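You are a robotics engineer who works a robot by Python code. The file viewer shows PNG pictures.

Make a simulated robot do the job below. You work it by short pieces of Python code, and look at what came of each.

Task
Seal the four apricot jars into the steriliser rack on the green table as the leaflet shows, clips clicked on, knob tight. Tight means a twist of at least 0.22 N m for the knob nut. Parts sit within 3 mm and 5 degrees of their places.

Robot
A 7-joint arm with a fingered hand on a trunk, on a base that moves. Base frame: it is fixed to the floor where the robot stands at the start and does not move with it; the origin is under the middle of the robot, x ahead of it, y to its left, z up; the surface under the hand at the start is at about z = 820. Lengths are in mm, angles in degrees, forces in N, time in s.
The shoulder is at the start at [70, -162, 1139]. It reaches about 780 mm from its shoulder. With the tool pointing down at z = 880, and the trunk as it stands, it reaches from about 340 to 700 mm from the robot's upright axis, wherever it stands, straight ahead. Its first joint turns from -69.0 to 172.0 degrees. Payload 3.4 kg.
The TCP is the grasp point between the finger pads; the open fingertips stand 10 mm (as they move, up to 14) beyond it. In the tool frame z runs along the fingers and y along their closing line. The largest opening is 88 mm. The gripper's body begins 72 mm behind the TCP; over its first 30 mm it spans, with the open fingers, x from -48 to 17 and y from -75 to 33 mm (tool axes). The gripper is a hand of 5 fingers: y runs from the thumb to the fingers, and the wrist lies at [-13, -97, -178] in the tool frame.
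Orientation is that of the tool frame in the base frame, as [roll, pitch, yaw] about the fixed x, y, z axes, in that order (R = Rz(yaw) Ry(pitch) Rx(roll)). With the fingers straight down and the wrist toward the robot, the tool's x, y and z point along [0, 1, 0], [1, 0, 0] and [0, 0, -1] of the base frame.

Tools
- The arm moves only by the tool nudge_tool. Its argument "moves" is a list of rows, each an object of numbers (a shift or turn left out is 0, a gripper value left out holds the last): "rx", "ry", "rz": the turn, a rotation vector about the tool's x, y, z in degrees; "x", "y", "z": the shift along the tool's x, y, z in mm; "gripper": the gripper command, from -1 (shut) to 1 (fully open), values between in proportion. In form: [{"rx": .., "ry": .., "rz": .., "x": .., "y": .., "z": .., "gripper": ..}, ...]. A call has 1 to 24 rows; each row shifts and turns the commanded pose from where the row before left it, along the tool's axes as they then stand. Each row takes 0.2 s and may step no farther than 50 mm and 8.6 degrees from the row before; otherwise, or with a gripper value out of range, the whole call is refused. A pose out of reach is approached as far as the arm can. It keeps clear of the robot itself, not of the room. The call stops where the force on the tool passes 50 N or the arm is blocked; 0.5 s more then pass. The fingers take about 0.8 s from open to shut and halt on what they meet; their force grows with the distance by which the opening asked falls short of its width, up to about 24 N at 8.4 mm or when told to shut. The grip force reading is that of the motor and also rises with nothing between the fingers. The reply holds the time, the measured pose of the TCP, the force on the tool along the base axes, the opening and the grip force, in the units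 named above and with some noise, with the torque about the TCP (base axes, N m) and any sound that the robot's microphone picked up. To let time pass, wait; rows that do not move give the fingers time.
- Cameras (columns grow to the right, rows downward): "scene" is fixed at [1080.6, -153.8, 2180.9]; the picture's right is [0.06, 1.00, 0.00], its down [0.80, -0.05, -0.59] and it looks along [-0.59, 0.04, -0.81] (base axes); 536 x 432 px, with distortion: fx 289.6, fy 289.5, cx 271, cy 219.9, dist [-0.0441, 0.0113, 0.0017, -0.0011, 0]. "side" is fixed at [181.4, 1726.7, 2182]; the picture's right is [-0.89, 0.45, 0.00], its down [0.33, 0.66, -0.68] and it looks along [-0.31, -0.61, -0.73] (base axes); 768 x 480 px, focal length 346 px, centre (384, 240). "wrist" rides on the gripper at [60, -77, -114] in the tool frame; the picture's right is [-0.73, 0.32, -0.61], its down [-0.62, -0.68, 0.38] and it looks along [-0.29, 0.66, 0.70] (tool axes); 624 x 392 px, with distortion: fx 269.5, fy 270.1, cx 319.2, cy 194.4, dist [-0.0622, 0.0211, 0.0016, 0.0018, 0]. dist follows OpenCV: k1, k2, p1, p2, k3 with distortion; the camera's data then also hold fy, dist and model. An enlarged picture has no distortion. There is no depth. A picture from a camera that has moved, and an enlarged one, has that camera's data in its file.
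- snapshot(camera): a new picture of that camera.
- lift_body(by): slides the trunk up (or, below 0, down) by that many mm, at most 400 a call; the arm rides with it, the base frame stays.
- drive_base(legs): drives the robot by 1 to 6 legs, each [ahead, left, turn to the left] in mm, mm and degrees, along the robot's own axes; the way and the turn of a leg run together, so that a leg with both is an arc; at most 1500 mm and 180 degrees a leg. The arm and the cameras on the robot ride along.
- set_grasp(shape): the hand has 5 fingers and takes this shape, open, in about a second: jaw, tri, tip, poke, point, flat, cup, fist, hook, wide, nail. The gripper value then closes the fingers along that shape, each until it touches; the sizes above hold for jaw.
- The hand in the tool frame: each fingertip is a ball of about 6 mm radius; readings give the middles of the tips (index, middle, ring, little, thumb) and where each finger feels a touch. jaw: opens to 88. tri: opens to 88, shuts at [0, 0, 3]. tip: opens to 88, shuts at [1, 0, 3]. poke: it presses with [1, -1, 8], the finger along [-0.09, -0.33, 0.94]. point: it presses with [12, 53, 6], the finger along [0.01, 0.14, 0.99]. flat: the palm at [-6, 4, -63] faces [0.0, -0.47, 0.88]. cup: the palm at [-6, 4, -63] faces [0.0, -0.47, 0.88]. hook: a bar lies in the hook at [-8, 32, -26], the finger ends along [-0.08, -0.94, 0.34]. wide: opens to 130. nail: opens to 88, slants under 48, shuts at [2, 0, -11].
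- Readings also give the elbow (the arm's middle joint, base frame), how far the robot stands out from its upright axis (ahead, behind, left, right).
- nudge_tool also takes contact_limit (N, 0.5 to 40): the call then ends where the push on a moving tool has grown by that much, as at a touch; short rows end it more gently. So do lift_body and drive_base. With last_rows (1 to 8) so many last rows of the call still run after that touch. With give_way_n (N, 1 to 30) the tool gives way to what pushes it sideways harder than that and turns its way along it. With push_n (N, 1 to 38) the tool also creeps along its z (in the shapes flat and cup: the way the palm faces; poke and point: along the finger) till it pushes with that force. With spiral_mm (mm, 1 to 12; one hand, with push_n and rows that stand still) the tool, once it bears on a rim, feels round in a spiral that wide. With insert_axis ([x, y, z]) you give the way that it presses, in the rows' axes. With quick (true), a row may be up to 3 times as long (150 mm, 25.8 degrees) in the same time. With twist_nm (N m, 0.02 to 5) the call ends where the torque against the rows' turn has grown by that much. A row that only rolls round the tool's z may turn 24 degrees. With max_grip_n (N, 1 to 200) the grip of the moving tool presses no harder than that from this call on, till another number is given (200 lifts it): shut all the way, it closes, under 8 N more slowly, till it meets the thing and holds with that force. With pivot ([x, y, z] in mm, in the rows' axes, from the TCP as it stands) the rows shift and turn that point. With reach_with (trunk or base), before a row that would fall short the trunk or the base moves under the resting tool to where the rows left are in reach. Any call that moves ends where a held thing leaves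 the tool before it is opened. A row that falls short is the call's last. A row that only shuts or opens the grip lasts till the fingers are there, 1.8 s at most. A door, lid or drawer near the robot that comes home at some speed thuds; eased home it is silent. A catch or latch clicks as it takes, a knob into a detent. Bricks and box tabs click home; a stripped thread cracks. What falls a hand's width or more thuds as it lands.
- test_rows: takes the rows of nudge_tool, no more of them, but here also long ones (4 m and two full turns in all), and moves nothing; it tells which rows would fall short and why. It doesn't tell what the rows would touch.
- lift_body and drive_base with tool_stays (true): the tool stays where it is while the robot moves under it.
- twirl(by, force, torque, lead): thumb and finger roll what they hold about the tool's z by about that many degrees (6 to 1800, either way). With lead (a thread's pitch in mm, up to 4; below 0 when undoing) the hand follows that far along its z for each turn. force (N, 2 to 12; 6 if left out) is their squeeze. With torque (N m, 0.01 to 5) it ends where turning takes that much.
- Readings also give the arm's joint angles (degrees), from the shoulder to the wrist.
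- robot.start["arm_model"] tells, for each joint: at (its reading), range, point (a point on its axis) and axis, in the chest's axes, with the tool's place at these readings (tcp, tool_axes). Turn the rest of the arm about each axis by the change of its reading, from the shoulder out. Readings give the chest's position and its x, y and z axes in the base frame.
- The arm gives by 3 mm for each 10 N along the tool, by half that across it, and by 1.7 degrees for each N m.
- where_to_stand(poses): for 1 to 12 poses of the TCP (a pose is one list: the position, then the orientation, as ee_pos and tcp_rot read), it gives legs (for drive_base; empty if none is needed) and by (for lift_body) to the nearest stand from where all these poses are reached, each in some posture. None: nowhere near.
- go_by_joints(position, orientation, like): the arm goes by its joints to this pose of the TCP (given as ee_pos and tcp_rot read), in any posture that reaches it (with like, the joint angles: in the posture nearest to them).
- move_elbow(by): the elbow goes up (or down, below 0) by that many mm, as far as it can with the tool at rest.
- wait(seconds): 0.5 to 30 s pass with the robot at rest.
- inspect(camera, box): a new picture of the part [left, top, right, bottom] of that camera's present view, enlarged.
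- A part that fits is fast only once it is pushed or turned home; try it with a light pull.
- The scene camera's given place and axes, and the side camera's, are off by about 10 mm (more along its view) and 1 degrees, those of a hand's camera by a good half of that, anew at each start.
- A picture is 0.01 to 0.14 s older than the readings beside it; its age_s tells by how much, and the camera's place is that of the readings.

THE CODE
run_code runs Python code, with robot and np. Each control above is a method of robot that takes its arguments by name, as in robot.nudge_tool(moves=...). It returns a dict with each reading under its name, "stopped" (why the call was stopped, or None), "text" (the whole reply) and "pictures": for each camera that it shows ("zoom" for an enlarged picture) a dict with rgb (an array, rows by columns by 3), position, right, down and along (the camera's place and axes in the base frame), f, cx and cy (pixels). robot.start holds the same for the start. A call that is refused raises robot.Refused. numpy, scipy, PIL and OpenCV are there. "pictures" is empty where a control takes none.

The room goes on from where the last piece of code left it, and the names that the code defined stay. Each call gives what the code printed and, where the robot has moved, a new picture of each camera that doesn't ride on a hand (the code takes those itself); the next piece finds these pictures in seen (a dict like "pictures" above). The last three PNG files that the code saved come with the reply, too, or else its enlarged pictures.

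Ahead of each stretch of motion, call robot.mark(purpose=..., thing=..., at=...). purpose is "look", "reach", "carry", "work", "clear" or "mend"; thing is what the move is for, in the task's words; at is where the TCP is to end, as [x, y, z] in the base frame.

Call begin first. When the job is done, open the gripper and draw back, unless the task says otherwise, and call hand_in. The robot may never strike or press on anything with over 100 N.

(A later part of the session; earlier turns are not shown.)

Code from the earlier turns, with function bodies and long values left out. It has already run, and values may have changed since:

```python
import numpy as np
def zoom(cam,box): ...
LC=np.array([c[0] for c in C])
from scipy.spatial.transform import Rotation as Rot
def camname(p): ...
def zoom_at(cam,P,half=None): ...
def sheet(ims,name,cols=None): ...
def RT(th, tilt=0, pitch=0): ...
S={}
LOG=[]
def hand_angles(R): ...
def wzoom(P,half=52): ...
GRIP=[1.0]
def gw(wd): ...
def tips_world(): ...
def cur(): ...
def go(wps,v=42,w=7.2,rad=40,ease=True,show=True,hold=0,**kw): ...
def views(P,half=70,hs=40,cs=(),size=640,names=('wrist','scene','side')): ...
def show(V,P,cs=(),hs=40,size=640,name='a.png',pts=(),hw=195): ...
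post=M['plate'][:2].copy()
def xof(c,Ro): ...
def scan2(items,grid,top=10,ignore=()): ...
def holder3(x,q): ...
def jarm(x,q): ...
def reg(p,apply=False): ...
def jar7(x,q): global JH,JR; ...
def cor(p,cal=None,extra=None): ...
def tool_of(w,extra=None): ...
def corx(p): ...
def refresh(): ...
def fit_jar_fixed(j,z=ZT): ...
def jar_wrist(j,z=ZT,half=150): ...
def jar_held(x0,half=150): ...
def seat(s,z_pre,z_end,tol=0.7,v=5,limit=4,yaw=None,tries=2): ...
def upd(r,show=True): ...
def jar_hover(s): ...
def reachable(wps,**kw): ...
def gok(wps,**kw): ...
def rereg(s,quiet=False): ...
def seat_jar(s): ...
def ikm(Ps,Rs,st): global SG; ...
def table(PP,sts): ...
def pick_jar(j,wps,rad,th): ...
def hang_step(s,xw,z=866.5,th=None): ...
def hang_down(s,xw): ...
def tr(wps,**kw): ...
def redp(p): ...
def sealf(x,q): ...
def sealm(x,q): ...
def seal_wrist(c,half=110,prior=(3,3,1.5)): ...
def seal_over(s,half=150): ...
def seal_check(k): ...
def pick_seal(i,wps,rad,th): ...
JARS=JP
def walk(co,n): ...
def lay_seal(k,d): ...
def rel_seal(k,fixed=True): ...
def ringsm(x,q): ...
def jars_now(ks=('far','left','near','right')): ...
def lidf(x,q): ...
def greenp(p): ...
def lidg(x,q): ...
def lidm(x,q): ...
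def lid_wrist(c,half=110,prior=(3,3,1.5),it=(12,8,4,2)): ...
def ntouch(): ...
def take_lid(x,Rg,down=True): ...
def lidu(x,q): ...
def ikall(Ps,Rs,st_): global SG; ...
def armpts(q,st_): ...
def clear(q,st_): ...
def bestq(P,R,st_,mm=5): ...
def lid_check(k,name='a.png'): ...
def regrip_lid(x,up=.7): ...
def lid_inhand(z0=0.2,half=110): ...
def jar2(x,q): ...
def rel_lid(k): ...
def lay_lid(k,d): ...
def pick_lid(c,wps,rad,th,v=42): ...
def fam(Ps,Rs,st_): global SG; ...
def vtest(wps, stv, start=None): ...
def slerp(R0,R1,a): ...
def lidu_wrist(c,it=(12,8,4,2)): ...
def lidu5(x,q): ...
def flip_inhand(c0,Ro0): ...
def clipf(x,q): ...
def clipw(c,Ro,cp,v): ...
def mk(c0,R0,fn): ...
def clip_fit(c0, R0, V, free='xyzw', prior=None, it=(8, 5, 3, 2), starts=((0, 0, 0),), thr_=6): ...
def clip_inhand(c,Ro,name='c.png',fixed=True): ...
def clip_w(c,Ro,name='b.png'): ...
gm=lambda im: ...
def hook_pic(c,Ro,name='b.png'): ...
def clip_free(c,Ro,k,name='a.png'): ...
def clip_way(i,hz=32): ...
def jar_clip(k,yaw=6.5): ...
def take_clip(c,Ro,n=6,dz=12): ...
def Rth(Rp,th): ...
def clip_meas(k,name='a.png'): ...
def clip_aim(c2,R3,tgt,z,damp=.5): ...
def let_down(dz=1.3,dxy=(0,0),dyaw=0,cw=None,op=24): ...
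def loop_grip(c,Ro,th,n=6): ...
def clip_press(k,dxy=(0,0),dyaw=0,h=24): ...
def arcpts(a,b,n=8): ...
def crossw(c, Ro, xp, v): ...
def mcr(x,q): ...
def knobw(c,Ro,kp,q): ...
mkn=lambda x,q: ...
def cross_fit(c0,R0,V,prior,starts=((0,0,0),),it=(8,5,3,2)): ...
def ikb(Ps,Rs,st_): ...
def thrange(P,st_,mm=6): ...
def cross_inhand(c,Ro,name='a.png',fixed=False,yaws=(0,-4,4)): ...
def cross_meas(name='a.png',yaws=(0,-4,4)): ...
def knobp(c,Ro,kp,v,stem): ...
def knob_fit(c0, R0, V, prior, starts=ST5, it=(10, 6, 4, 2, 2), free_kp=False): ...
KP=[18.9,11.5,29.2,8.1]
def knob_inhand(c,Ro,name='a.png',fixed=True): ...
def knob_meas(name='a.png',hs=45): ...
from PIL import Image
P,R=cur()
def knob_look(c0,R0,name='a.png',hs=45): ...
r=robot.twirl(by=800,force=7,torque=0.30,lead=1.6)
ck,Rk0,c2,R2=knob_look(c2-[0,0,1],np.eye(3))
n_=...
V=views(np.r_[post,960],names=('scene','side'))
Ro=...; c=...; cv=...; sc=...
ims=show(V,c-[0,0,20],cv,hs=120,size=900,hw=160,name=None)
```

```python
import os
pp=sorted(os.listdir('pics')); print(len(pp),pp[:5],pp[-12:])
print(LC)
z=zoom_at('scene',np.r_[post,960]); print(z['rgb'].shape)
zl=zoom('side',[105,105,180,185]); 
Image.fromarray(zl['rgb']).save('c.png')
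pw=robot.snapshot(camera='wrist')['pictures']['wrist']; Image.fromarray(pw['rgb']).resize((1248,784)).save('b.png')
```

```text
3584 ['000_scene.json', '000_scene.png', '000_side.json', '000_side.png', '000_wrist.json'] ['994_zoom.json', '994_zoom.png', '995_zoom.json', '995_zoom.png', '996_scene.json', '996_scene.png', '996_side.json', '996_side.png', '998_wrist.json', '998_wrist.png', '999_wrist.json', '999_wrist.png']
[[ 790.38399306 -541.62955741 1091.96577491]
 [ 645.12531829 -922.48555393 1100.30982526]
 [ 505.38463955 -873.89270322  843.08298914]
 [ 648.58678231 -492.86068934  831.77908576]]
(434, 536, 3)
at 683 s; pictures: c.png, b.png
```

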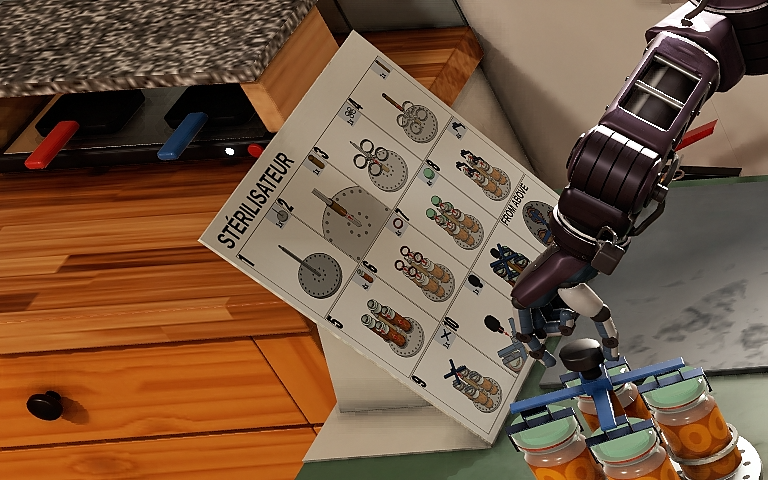

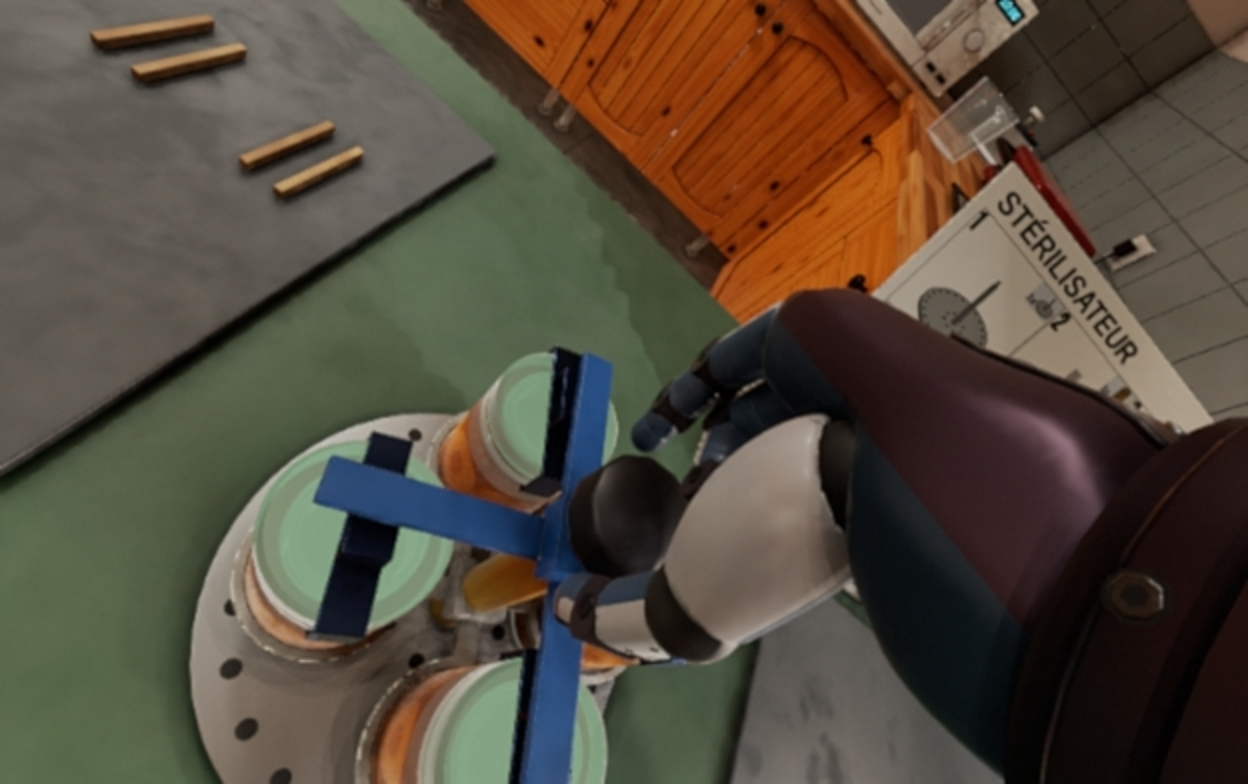

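```python
import json
js=sorted([f for f in pp if f.endswith('zoom.json')],key=lambda s:int(s.split('_')[0]))
print(len(js),js[-1]); d=json.load(open('pics/'+js[-1])); print({k:(v if k!='rgb' else 0) for k,v in d.items()})
def loadpic(f):
    d=json.load(open('pics/'+f)); d={k:(np.array(v) if isinstance(v,list) else v) for k,v in d.items()}; d['rgb']=np.array(Image.open('pics/'+f.replace('.json','.png')).convert('RGB')); return d
out=[]
for f in js:
    d=json.load(open('pics/'+f))
    try:
        d={k:(np.array(v) if isinstance(v,list) else v) for k,v in d.items()}
        v=np.r_[post,970]-d['position']; zz=v@d['along']
        if zz<=0: continue
        u=d['f']*(v@d['right'])/zz/d['cx']; w_=d['f']*(v@d['down'])/zz/d['cy']
        if abs(u)<.8 and abs(w_)<.8: out.append((int(f.split('_')[0]),round(d['f']/zz,1),int(zz)))
    except Exception as e: pass
print(out)
```

```text
796 2087_zoom.json
{'position': [181.4, 1726.7, 2182.0], 'right': [-0.8926, 0.4508, 0.0], 'down': [0.3311, 0.6554, -0.6788], 'along': [-0.306, -0.6059, -0.7343], 'f': 2075.9, 'cx': 1548.0, 'cy': 666.0, 'age_s': 0.089}
[(4, np.float64(1.0), 2036), (6, np.float64(1.1), 2036), (7, np.float64(2.0), 2036), (8, np.float64(1.9), 2036), (9, np.float64(1.1), 2036), (13, np.float64(5.0), 298), (47, np.float64(5.0), 299), (48, np.float64(3.6), 299), (53, np.float64(0.5), 1302), (64, np.float64(1.0), 2036), (101, np.float64(1.0), 2036), (127, np.float64(1.0), 2036), (136, np.float64(1.0), 2036), (143, np.float64(1.0), 2036), (150, np.float64(1.0), 2036), (207, np.float64(1.0), 2036), (209, np.float64(1.5), 173), (218, np.float64(1.0), 2036), (221, np.float64(1.7), 157), (225, np.float64(1.0), 2036), (231, np.float64(1.0), 2036), (236, np.float64(1.0), 2036), (242, np.float64(1.0), 2036), (248, np.float64(1.0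), 2036), (254, np.float64(1.0), 2036), (261, np.float64(1.0), 2036), (269, np.float64(1.0), 2036), (278, np.float64(1.0), 2036), (285, np.float64(1.0), 2036), (314, np.float64(1.0), 2036), (323, np.float64(1.0), 2036), (332, np.float64(1.0), 2036), (342, np.float64(1.0), 2036), (351, np.float64(1.3), 1302), (375, np.float64(3.9), 93), (380, np.float64(1.0), 2036), (391, np.float64(1.0), 2036), (412, np.float64(1.3), 1302), (415, np.float64(1.0), 2036), (426, np.float64(1.0), 2036), (433, np.float64(1.0), 2036), (446, np.float64(1.0), 2036), (460, np.float64(1.0), 2036), (480, np.float64(1.0), 2036), (496, np.float64(1.0), 2036), (518, np.float64(1.0), 2036), (526, np.float64(1.0), 2036), (532, np.float64(0.5), 1302), (569, np.float64(3.0), 122), (679, np.float64(1.0), 2036), (686, np.float64(1.0), 2036), (692, np.float64(1.0), 2036), (699, np.float64(1.0), 2036), (728, np.float64(1.0), 2036), (735, np.float64(1.0), 2036), (741, np.float64(1.0), 2036), (748, np.float64(1.0), 2036), (777, np.float64(1.0), 2036), (782, np.float64(1.0), 2036), (786, np.float64(1.0), 2036), (790, np.float64(1.0), 2036), (794, np.float64(1.0), 2036), (803, np.float64(1.0), 2036), (815, np.float64(1.0), 2036), (818, np.float64(1.0), 2036), (820, np.float64(1.0), 2036), (824, np.float64(1.0), 2036), (826, np.float64(1.0), 2036), (830, np.float64(1.0), 2036), (832, np.float64(1.0), 2036), (834, np.float64(1.0), 2036), (838, np.float64(1.0), 2036), (848, np.float64(1.0), 2036), (855, np.float64(1.0), 2036), (867, np.float64(1.0), 2036), (876, np.float64(1.0), 2036), (883, np.float64(1.0), 2036), (885, np.float64(1.0), 2036), (889, np.float64(1.0), 2036), (893, np.float64(1.0), 2036), (897, np.float64(1.4), 2036), (966, np.float64(1.0), 2036), (973, np.float64(1.0), 2036), (980, np.float64(1.0), 2036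), (1013, np.float64(1.0), 2036), (1016, np.float64(4.2), 86), (1021, np.float64(1.0), 2036), (1025, np.float64(4.3), 84), (1030, np.float64(1.0), 2036), (1034, np.float64(4.6), 79), (1039, np.float64(1.0), 2036), (1046, np.float64(1.0), 2036), (1082, np.float64(1.0), 2036), (1092, np.float64(1.0), 2036), (1101, np.float64(1.0), 2036), (1107, np.float64(1.0), 2036), (1319, np.float64(3.2), 114), (1329, np.float64(3.2), 112), (1338, np.float64(3.4), 107), (1359, np.float64(1.6), 2036), (1360, np.float64(1.7), 1302), (1391, np.float64(1.6), 2036), (1392, np.float64(1.6), 2036), (1404, np.float64(1.0), 2036), (1409, np.float64(1.0), 2036), (1416, np.float64(1.0), 2036), (1425, np.float64(1.0), 2036), (1434, np.float64(1.0), 2036), (1441, np.float64(1.0), 2036), (1451, np.float64(1.0), 2036), (1480, np.float64(1.0), 2036), (1486, np.float64(1.0), 2036), (1493, np.float64(1.0), 2036), (1508, np.float64(1.0), 2036), (1520, np.float64(1.0), 2036), (1527, np.float64(1.0), 2036), (1541, np.float64(1.0), 2036), (1559, np.float64(1.0), 2036), (1561, np.float64(1.0), 2036), (1595, np.float64(4.1), 132), (1602, np.float64(4.7), 132), (1637, np.float64(7.8), 115), (1646, np.float64(1.0), 2036), (1678, np.float64(1.0), 2036), (1686, np.float64(1.0), 2036), (1695, np.float64(1.0), 2036), (1702, np.float64(1.0), 2036), (1709, np.float64(1.0), 2036), (1719, np.float64(1.0), 2036), (1728, np.float64(1.0), 2036), (1735, np.float64(1.0), 2036), (1742, np.float64(1.0), 2036), (1780, np.float64(3.2), 194), (1782, np.float64(1.0), 2036), (1791, np.float64(1.0), 2036), (1798, np.float64(1.0), 2036), (1807, np.float64(2.9), 185), (1809, np.float64(1.0), 2036), (1818, np.float64(1.0), 2036), (1826, np.float64(1.0), 2036), (1830, np.float64(1.0), 2036), (1832, np.float64(1.0), 2036), (1978, np.float64(1.0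), 2036), (1981, np.float64(1.0), 2036), (1987, np.float64(1.0), 2036), (1994, np.float64(1.0), 2036), (1996, np.float64(2.7), 147), (2009, np.float64(1.0), 2036), (2032, np.float64(1.0), 2036), (2037, np.float64(1.0), 2036), (2044, np.float64(1.0), 2036), (2053, np.float64(1.0), 2036), (2062, np.float64(1.0), 2036), (2069, np.float64(1.0), 2036), (2076, np.float64(1.0), 2036), (2079, np.float64(1.0), 2036), (2081, np.float64(1.0), 2036), (2083, np.float64(1.0), 2036), (2085, np.float64(1.0), 2036)]
at 683 s; pictures: none, as the robot has not moved
```

```python
def rawcrop(d,P,mm,size=640):
    v=np.array(P)-d['position']; zz=v@d['along']; u=d['cx']+d['f']*(v@d['right'])/zz; w_=d['cy']+d['f']*(v@d['down'])/zz; h=mm*d['f']/zz
    return Image.fromarray(d['rgb']).transform((size,size),Image.EXTENT,(u-h,w_-h,u+h,w_+h),Image.BICUBIC)
ids=[13,47,1016,1034,1637,1996]
W_=Image.new('RGB',(1920,1280))
for i,n in enumerate(ids):
    d=loadpic('%03d_zoom.json'%n); W_.paste(rawcrop(d,np.r_[post,962],35),(640*(i%3),640*(i//3)))
W_.save('a.png')
ids=[1994,2009,2032,2069,2076,2079]
W_=Image.new('RGB',(1920,1280))
for i,n in enumerate(ids):
    d=loadpic('%03d_zoom.json'%n); W_.paste(rawcrop(d,np.r_[post,935],100),(640*(i%3),640*(i//3)))
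W_.save('b.png')
```

```text
at 683 s; pictures: a.png, b.png
```

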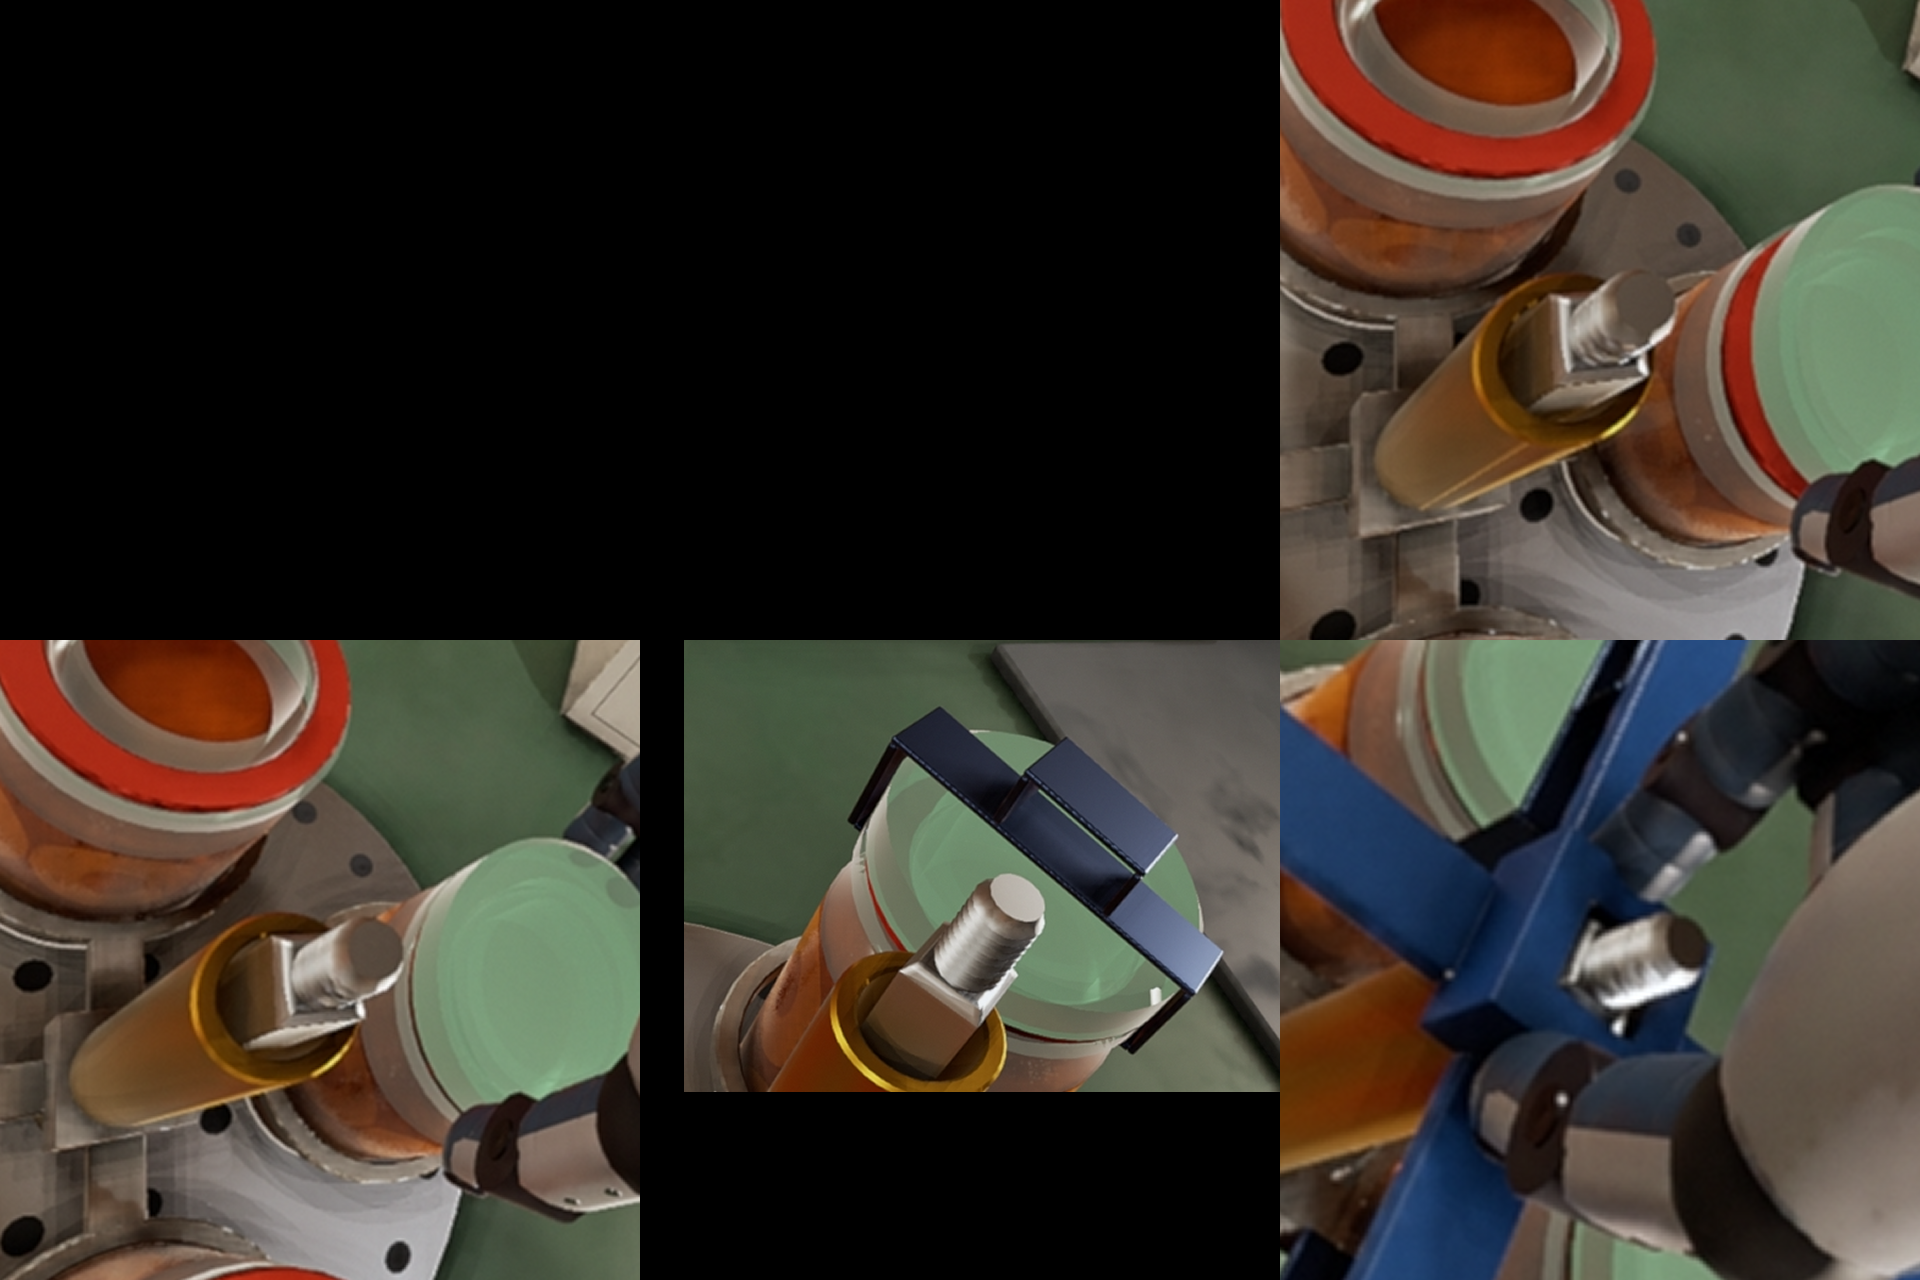

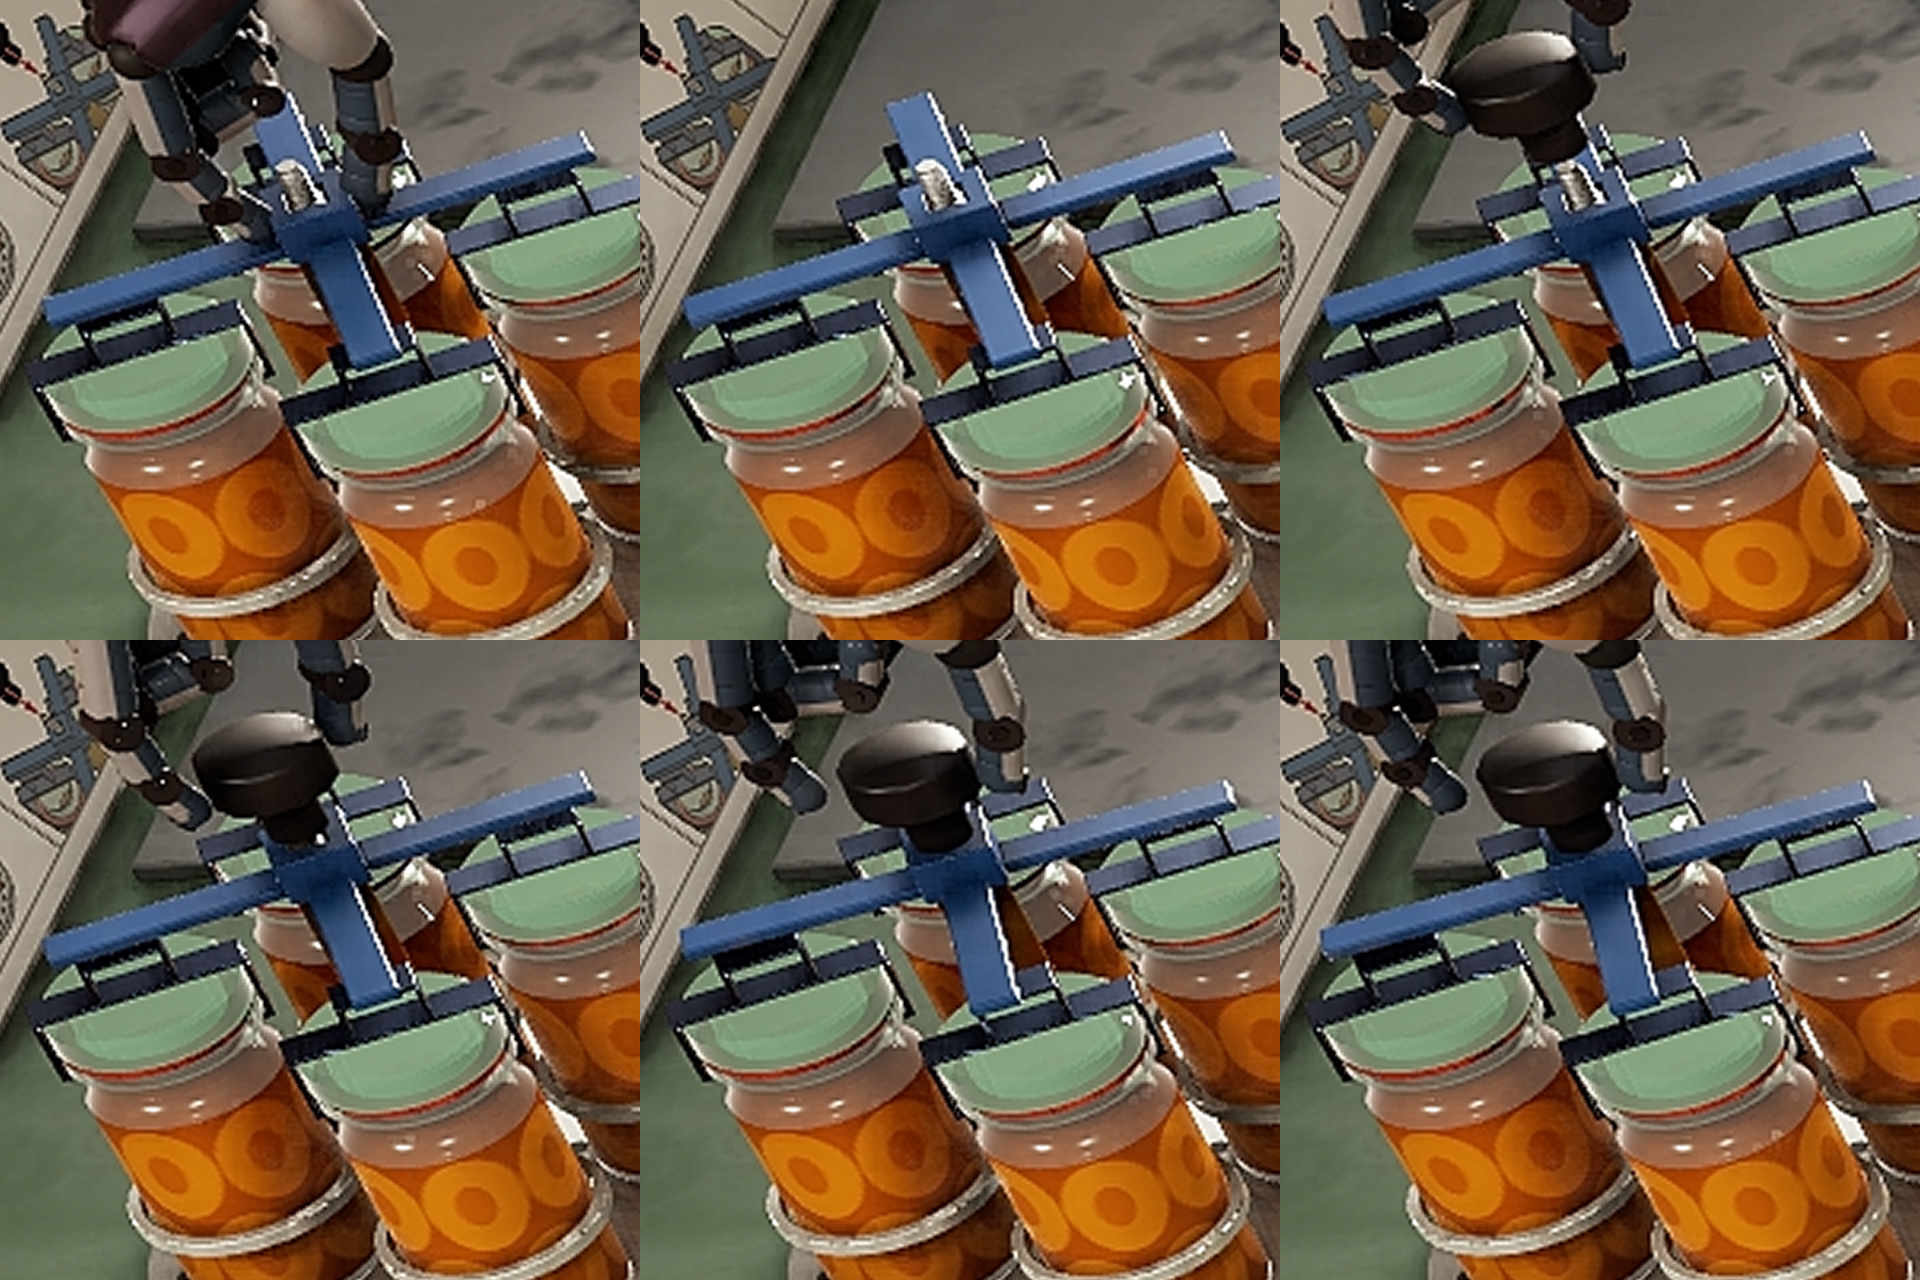

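```python
def cross_now(names=('scene','side'),wrist=True,name='a.png'):
    V=views(np.r_[post,960],names=names)
    Vw=[wzoom(np.r_[post,960],170)] if wrist else []
    out=[]
    for yw_ in (1,3,5):
        c,Ro,sc,cv=cross_fit([514.5,-333.8,969.8],Rot.from_euler('z',yw_,degrees=True).as_matrix(),V,[3,3,2,4,2,2],starts=((0,0,0),(0,0,-1)))
        print('fixed',xof(c,Ro).round(2),round(sc,1)); out.append((sc,c,Ro,cv))
        c,Ro,sc,cv=cross_fit([514.5,-333.8,969.8],Rot.from_euler('z',yw_,degrees=True).as_matrix(),V,[3,3,2,4],starts=((0,0,0),(0,0,-1)))
        print('fixed, level',xof(c,Ro).round(2),round(sc,1))
        if wrist:
            c,Ro,sc,cvw=cross_fit([514.5,-333.8,969.8],Rot.from_euler('z',yw_,degrees=True).as_matrix(),V+Vw,[3,3,2,4,2,2],starts=((0,0,0),(0,0,-1)))
            print('all',xof(c,Ro).round(2),round(sc,1))
    sc,c,Ro,cv=max(out,key=lambda a:a[0])
    ims=show(V+Vw,c-[0,0,15],cv,hs=95,size=660,hw=300,name=None)
    sheet([gm(i) for i in ims],name,3); return c,Ro
cX,RX=cross_now()
print(camname(loadpic('2009_zoom.json')),[ (f,camname(loadpic(f))) for f in js if 2000<int(f.split('_')[0])<2012])
```

```text
fixed [ 514.59 -333.87  969.56   -1.96   -0.47    3.01] 35.2
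fixed, level [ 514.71 -333.76  969.8     0.      0.      2.34] 35.1
all [ 514.38 -333.94  969.51    0.12    0.07    2.28] 44.8
fixed [ 514.6  -333.84  969.58   -1.98   -0.46    3.02] 35.2
fixed, level [ 514.7  -333.73  969.81    0.      0.      2.35] 35.1
all [ 514.4  -333.92  969.53    0.02    0.07    2.28] 44.8
fixed [ 514.69 -333.8   969.74   -0.2    -0.02    2.44] 35.1
fixed, level [ 514.71 -333.76  969.78    0.      0.      2.37] 35.2
all [ 514.4  -333.92  969.51   -0.      0.08    2.27] 44.9
side [('2004_zoom.json', 'wrist'), ('2007_zoom.json', 'wrist'), ('2008_zoom.json', 'scene'), ('2009_zoom.json', 'side')]
at 683 s; pictures: a.png
```

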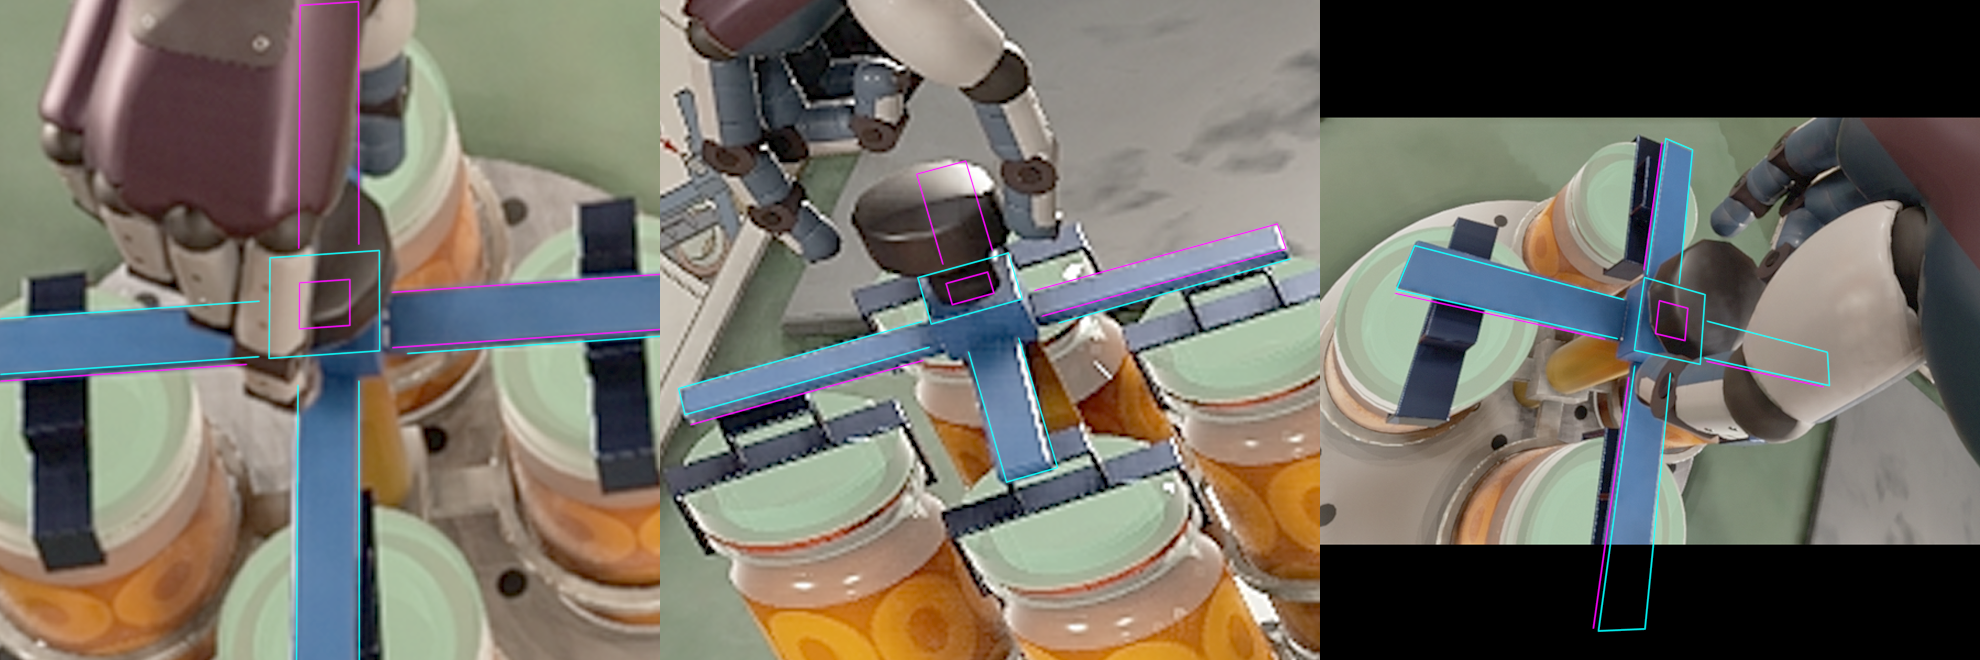

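```python
Gk=np.array([514.85,-334.55,995.2]); Rk=RT(16.4)
robot.mark(purpose='reach',thing='knob nut',at=[float(a) for a in Gk])
r=upd(robot.set_grasp(shape='tri')); GRIP[0]=1.0
r=go([(Gk,Rk,gw(48))],v=8,w=6,hold=2)
print(S['fingertips'],tips_world() if tips_world.__code__.co_argcount==0 else '')
ck,Rk0,c2,R2=knob_look(c2,Rot.from_euler('z',-13.6,degrees=True).as_matrix())
P,R=cur(); print('knob in tool',(R.T@(ck-P)).round(2),(R.T@(c2-P)).round(2))
```

```text
P [ 516.6 -328.8  995.8] (ee [ 1.3 -0.4 -0.1] ) ang [-15.6   2.7  -1.5] F [0.1, -0.4, -0.1] w 82.9 gf 0.1 q [  97    8  -96   89 -121   77  -96] | 
P [ 514.2 -335.1  995.8] (ee [1.2 1.3 0.5] ) ang [16.5 -0.   0.2] F [-0.2, 0.6, 0.5] w 47.8 gf 0.1 q [  99   14  -99   88 -107   56 -133] | mean force: [-0.21, 0.3, 0.11]
   off target [-0.7 -0.5  0.6] [-0.1  0.2  0.1] stopped: None
[[6.8, 30.1, 3.4], [-8.1, 30.2, 2.8], [-21.1, -6.7, -47.2], [-30.1, -6.6, -52.7], [0.4, -30.5, 3.8]] [[ 541.09540153 -320.04636099  992.28167801]
 [ 545.41793095 -334.3059431   992.88172572]
 [ 513.87288277 -357.18813836 1043.00083461]
 [ 516.53763627 -365.78525829 1048.50070895]
 [ 484.7961818  -343.36665483  992.07734245]]
all [ 514.93 -335.27  997.76   -2.18   -0.26  -15.33] 48.3 fixed [ 514.99 -334.19  998.36   -1.59    0.44  -15.38] 34.2
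  stem bottom vs post [-0.3  -0.62] z 969.2
knob in tool [-0.38  0.67 -1.98] [ 0.64  1.04 -2.58]
at 686 s; pictures: scene, side, a.png
```

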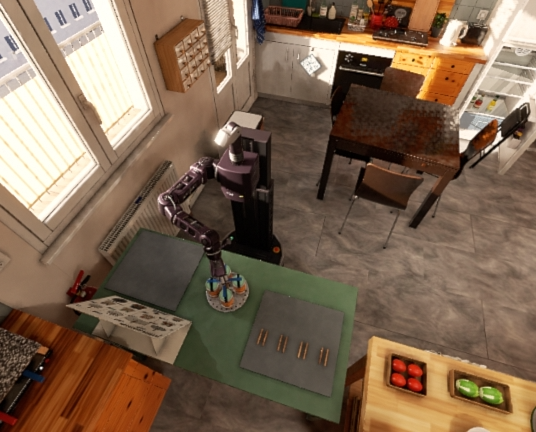

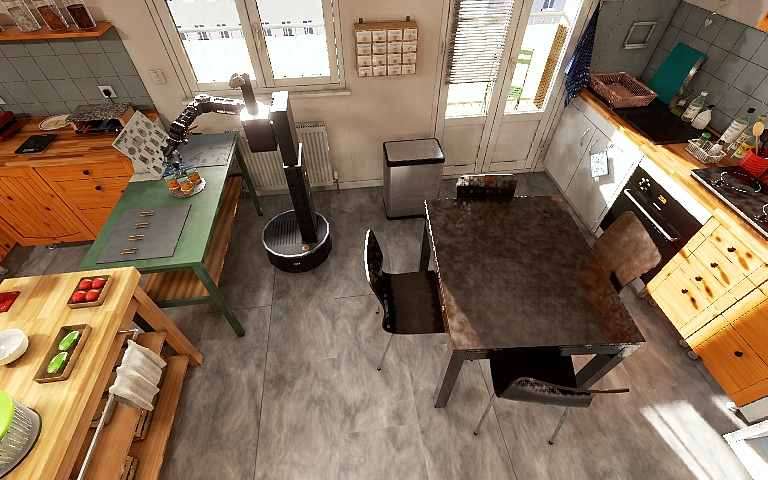

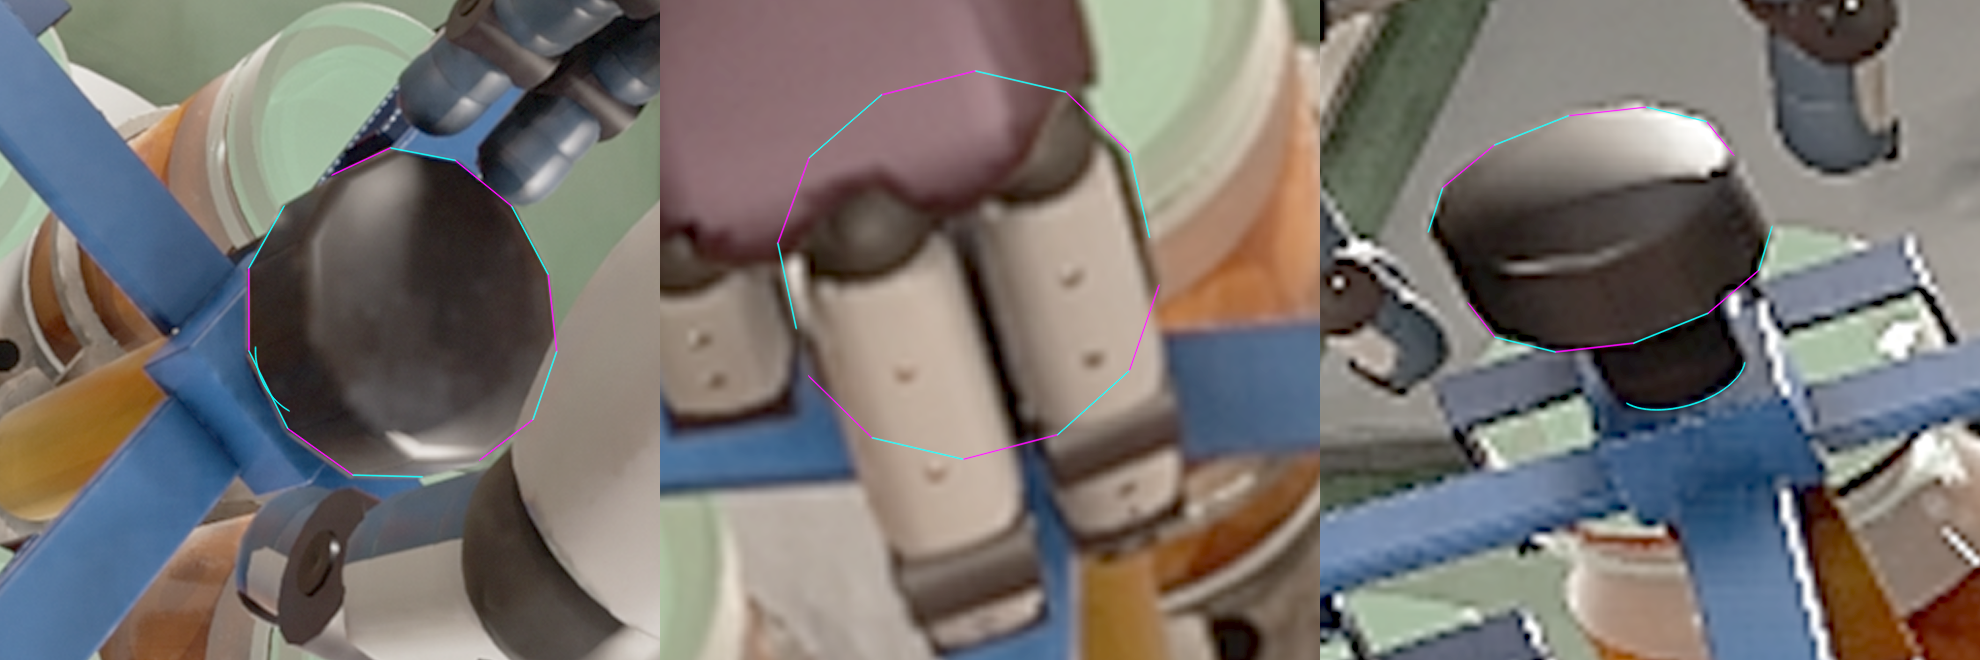

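```python
r=upd(robot.nudge_tool(moves=[{'gripper':-1.0},{'x':0},{'x':0},{'x':0}],max_grip_n=18)); GRIP[0]=-1.0
print(r['text'])
```

```text
P [ 514.6 -334.8  996. ] (ee [1.2 1.3 0.5] ) ang [16.5 -0.   0.2] F [3.0, 0.2, 0.1] w 27.8 gf 18.3 q [ 100   14  -99   88 -107   56 -132] | mean force: [1.2, 0.28, 0.02] | touch: [[5.9, 16.8, 4.0], [-7.6, 17.7, 4.1], -, -, [-0.6, -18.3, 2.7]]
t: 688.6
ee_pos: [515.8, -333.5, 996.5]
tcp_rot: [180.0, 0.0, 106.5]
force: [3.0, 0.2, 0.1]
mean force: [1.2, 0.28, 0.02]
ft_torque: [-0.01, 0.01, 0.01]
gripper_width: 27.8
grasp_force: 18.3
shape: tri
fingertips: [[7.4, 20.1, 3.0], [-9.0, 21.3, 4.1], [-20.6, -5.5, -53.0], [-30.4, -6.2, -57.9], [0.8, -20.5, 2.1]]
touch: [[5.9, 16.8, 4.0], [-7.6, 17.7, 4.1], -, -, [-0.6, -18.3, 2.7]]
joint angles: [99.5, 14.1, -98.9, 88.4, -107.1, 56.0, -132.5]
elbow: [250.0, -568.4, 1199.3]
joints allow a turn about the tool's z of: [80.0, -20.0]
trunk travel left (down, up): [-637.0, 303.0]
robot x, y, heading: [-31.7, -246.7, -18.5]
stands out: [600.0, 261.0, 261.0, 272.0]
chest position: [-33.7, -251.1, 1151.8]
chest axes: [[0.9475, -0.3197, -0.0014], [0.3197, 0.9475, 0.0006], [0.0012, -0.0011, 1.0]]
at 689 s; pictures: scene, side
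```

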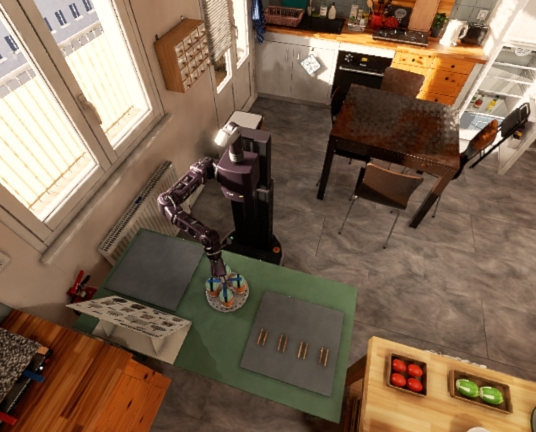

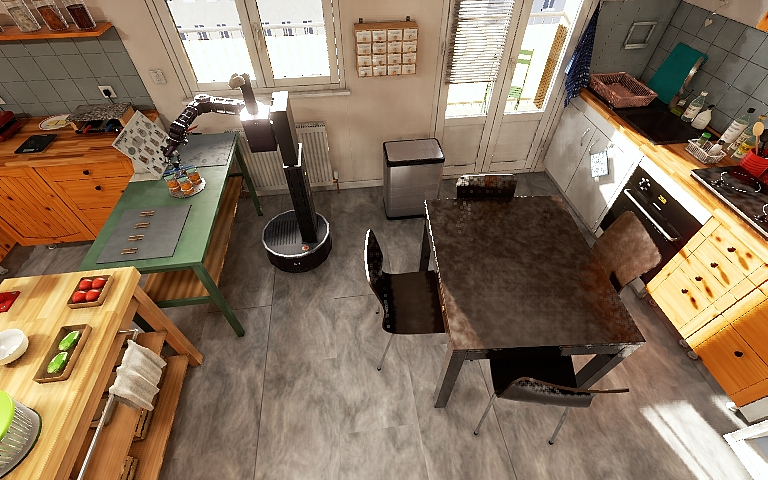

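```python
P,R=cur()
robot.mark(purpose='work',thing='knob nut',at=[float(a) for a in P])
r=upd(robot.nudge_tool(moves=[{'rz':2.0}]*22+[{'x':0}]*2,twist_nm=0.28))
print(r['text'])
tq=[robot.snapshot(camera='wrist').get('ft_torque') for i in range(2)]; print(tq)
ck,Rk0,c2,R2=knob_look(c2,Rot.from_euler('z',-15-(16.5-hand_angles(cur()[1])[0]),degrees=True).as_matrix(),name='b.png')
V=views(np.r_[post,960],names=('scene','side'))
c,Ro,sc,cv=cross_fit([514.5,-333.8,969.8],Rot.from_euler('z',2,degrees=True).as_matrix(),V,[3,3,2,4],starts=((0,0,0),(0,0,-1))); print('cross',xof(c,Ro).round(2),sc)
```

```text
P [ 515.1 -335.   996.8] (ee [1.9 0.2 0.5] ) ang [0.7 0.2 0.2] F [1.1, 0.4, 0.2] w 26.5 gf 18.4 q [ 101   11 -100   89 -113   64 -113] | touch: [[7.8, 16.0, 4.3], [-6.6, 16.9, 3.8], -, -, [-0.3, -17.4, 3.1]] | stopped in row 9: the torque grew by the amount asked; the commanded pose is now the measured one
t: 692.3
ee_pos: [517.0, -334.8, 997.3]
tcp_rot: [-180.0, -0.2, 90.8]
force: [1.1, 0.4, 0.2]
ft_torque: [-0.03, 0.0, 0.23]
gripper_width: 26.5
grasp_force: 18.4
shape: tri
fingertips: [[7.9, 19.3, 2.8], [-7.1, 21.1, 3.1], [-21.5, -4.1, -55.3], [-31.5, -4.7, -58.5], [-0.5, -22.9, 2.6]]
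touch: [[7.8, 16.0, 4.3], [-6.6, 16.9, 3.8], -, -, [-0.3, -17.4, 3.1]]
joint angles: [100.9, 10.9, -100.3, 89.1, -113.1, 64.2, -112.6]
elbow: [257.6, -549.3, 1205.3]
joints allow a turn about the tool's z of: [70.0, -40.0]
trunk travel left (down, up): [-639.0, 301.0]
robot x, y, heading: [-31.8, -246.7, -18.6]
stands out: [603.0, 261.0, 261.0, 261.0]
chest position: [-33.9, -251.2, 1151.7]
chest axes: [[0.9475, -0.3198, -0.0013], [0.3198, 0.9475, 0.0008], [0.001, -0.0011, 1.0]]
stopped in row 9: the torque grew by the amount asked; the commanded pose is now the measured one
[None, None]
all [ 515.18 -334.75  998.1    -1.77    0.03  -21.39] 46.9 fixed [ 514.77 -334.74  998.01   -1.32   -0.21  -22.  ] 35.4
  stem bottom vs post [-0.19 -1.03] z 968.8
cross [ 514.78 -333.92  969.49    0.      0.      0.99] 36.295765
at 692 s; pictures: scene, side, b.png
```

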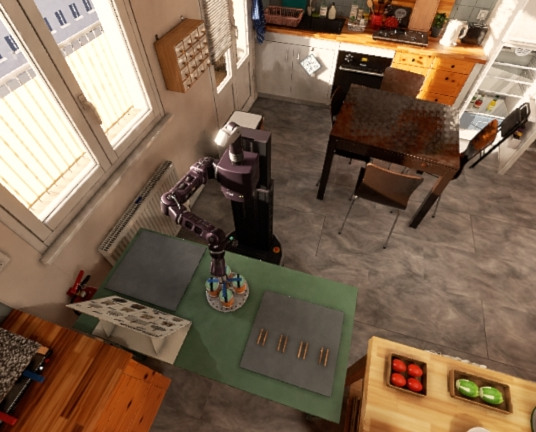

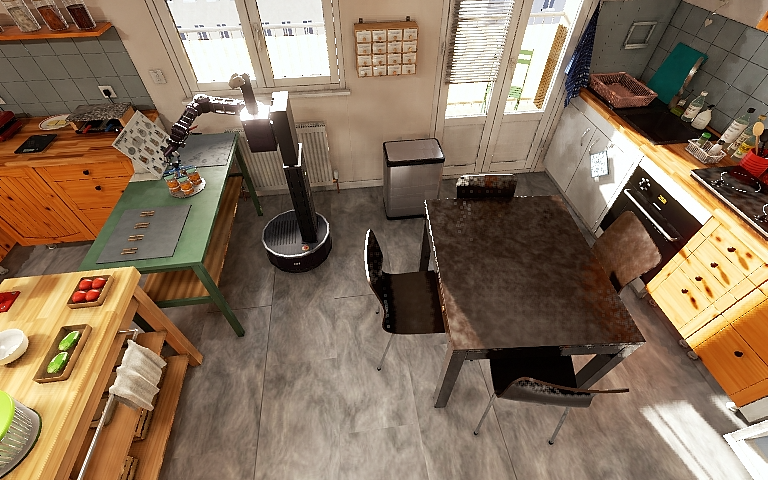

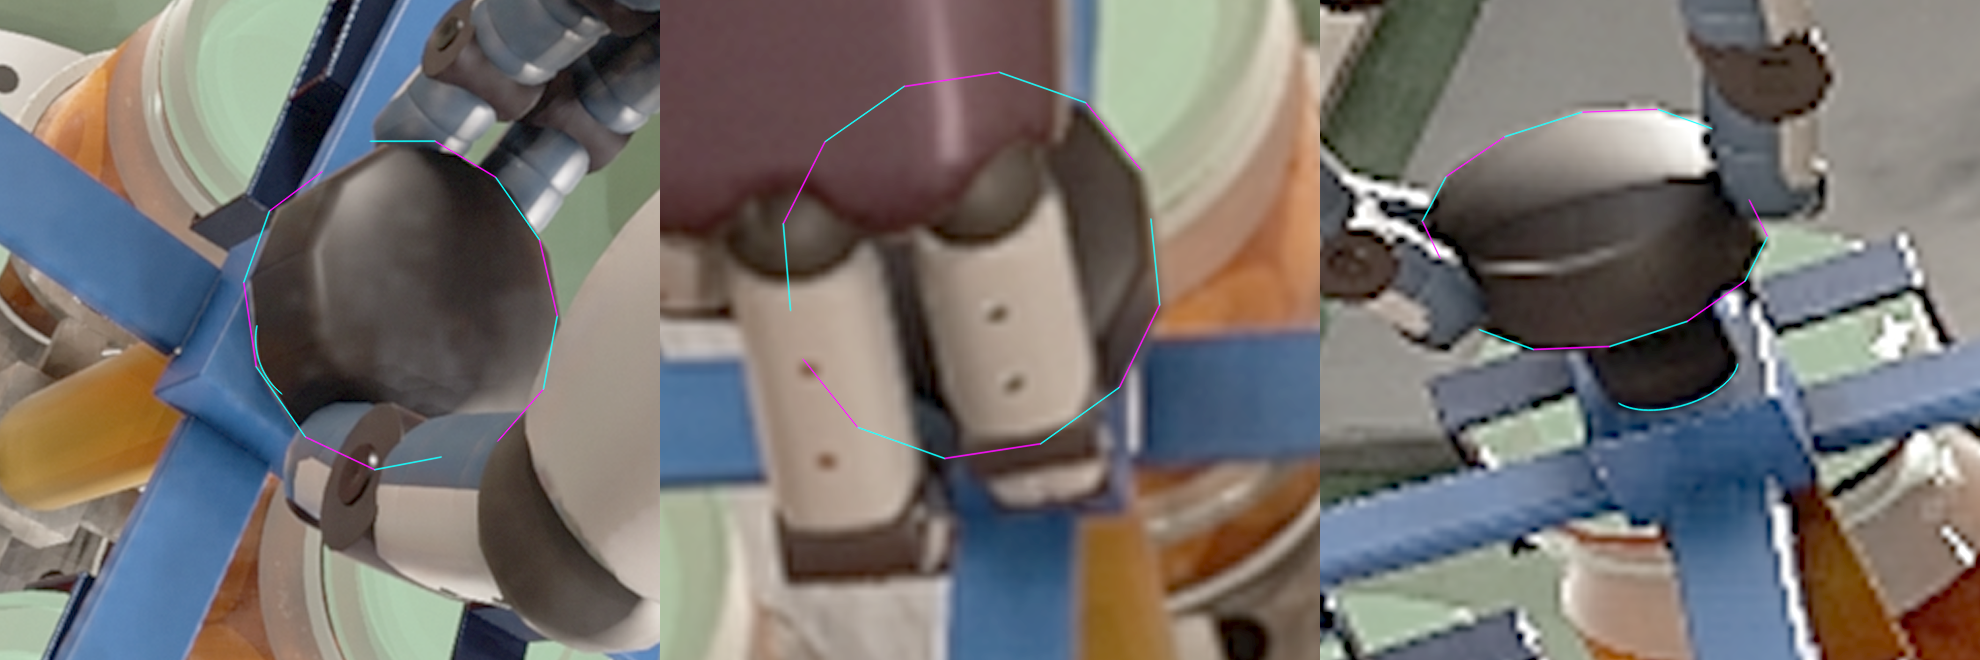

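```python
a_=loadpic('2008_zoom.json'); b_=zoom_at('scene',np.r_[post,960]); a2=loadpic('2009_zoom.json'); b2=zoom_at('side',np.r_[post,960])
W_=Image.new('RGB',(1900,1900))
for i,d in enumerate([a_,b_,a2,b2]):
    W_.paste(rawcrop(d,np.r_[post,880],150,950),(950*(i%2),950*(i//2)))
W_.save('a.png')
```

```text
at 692 s; pictures: a.png
```

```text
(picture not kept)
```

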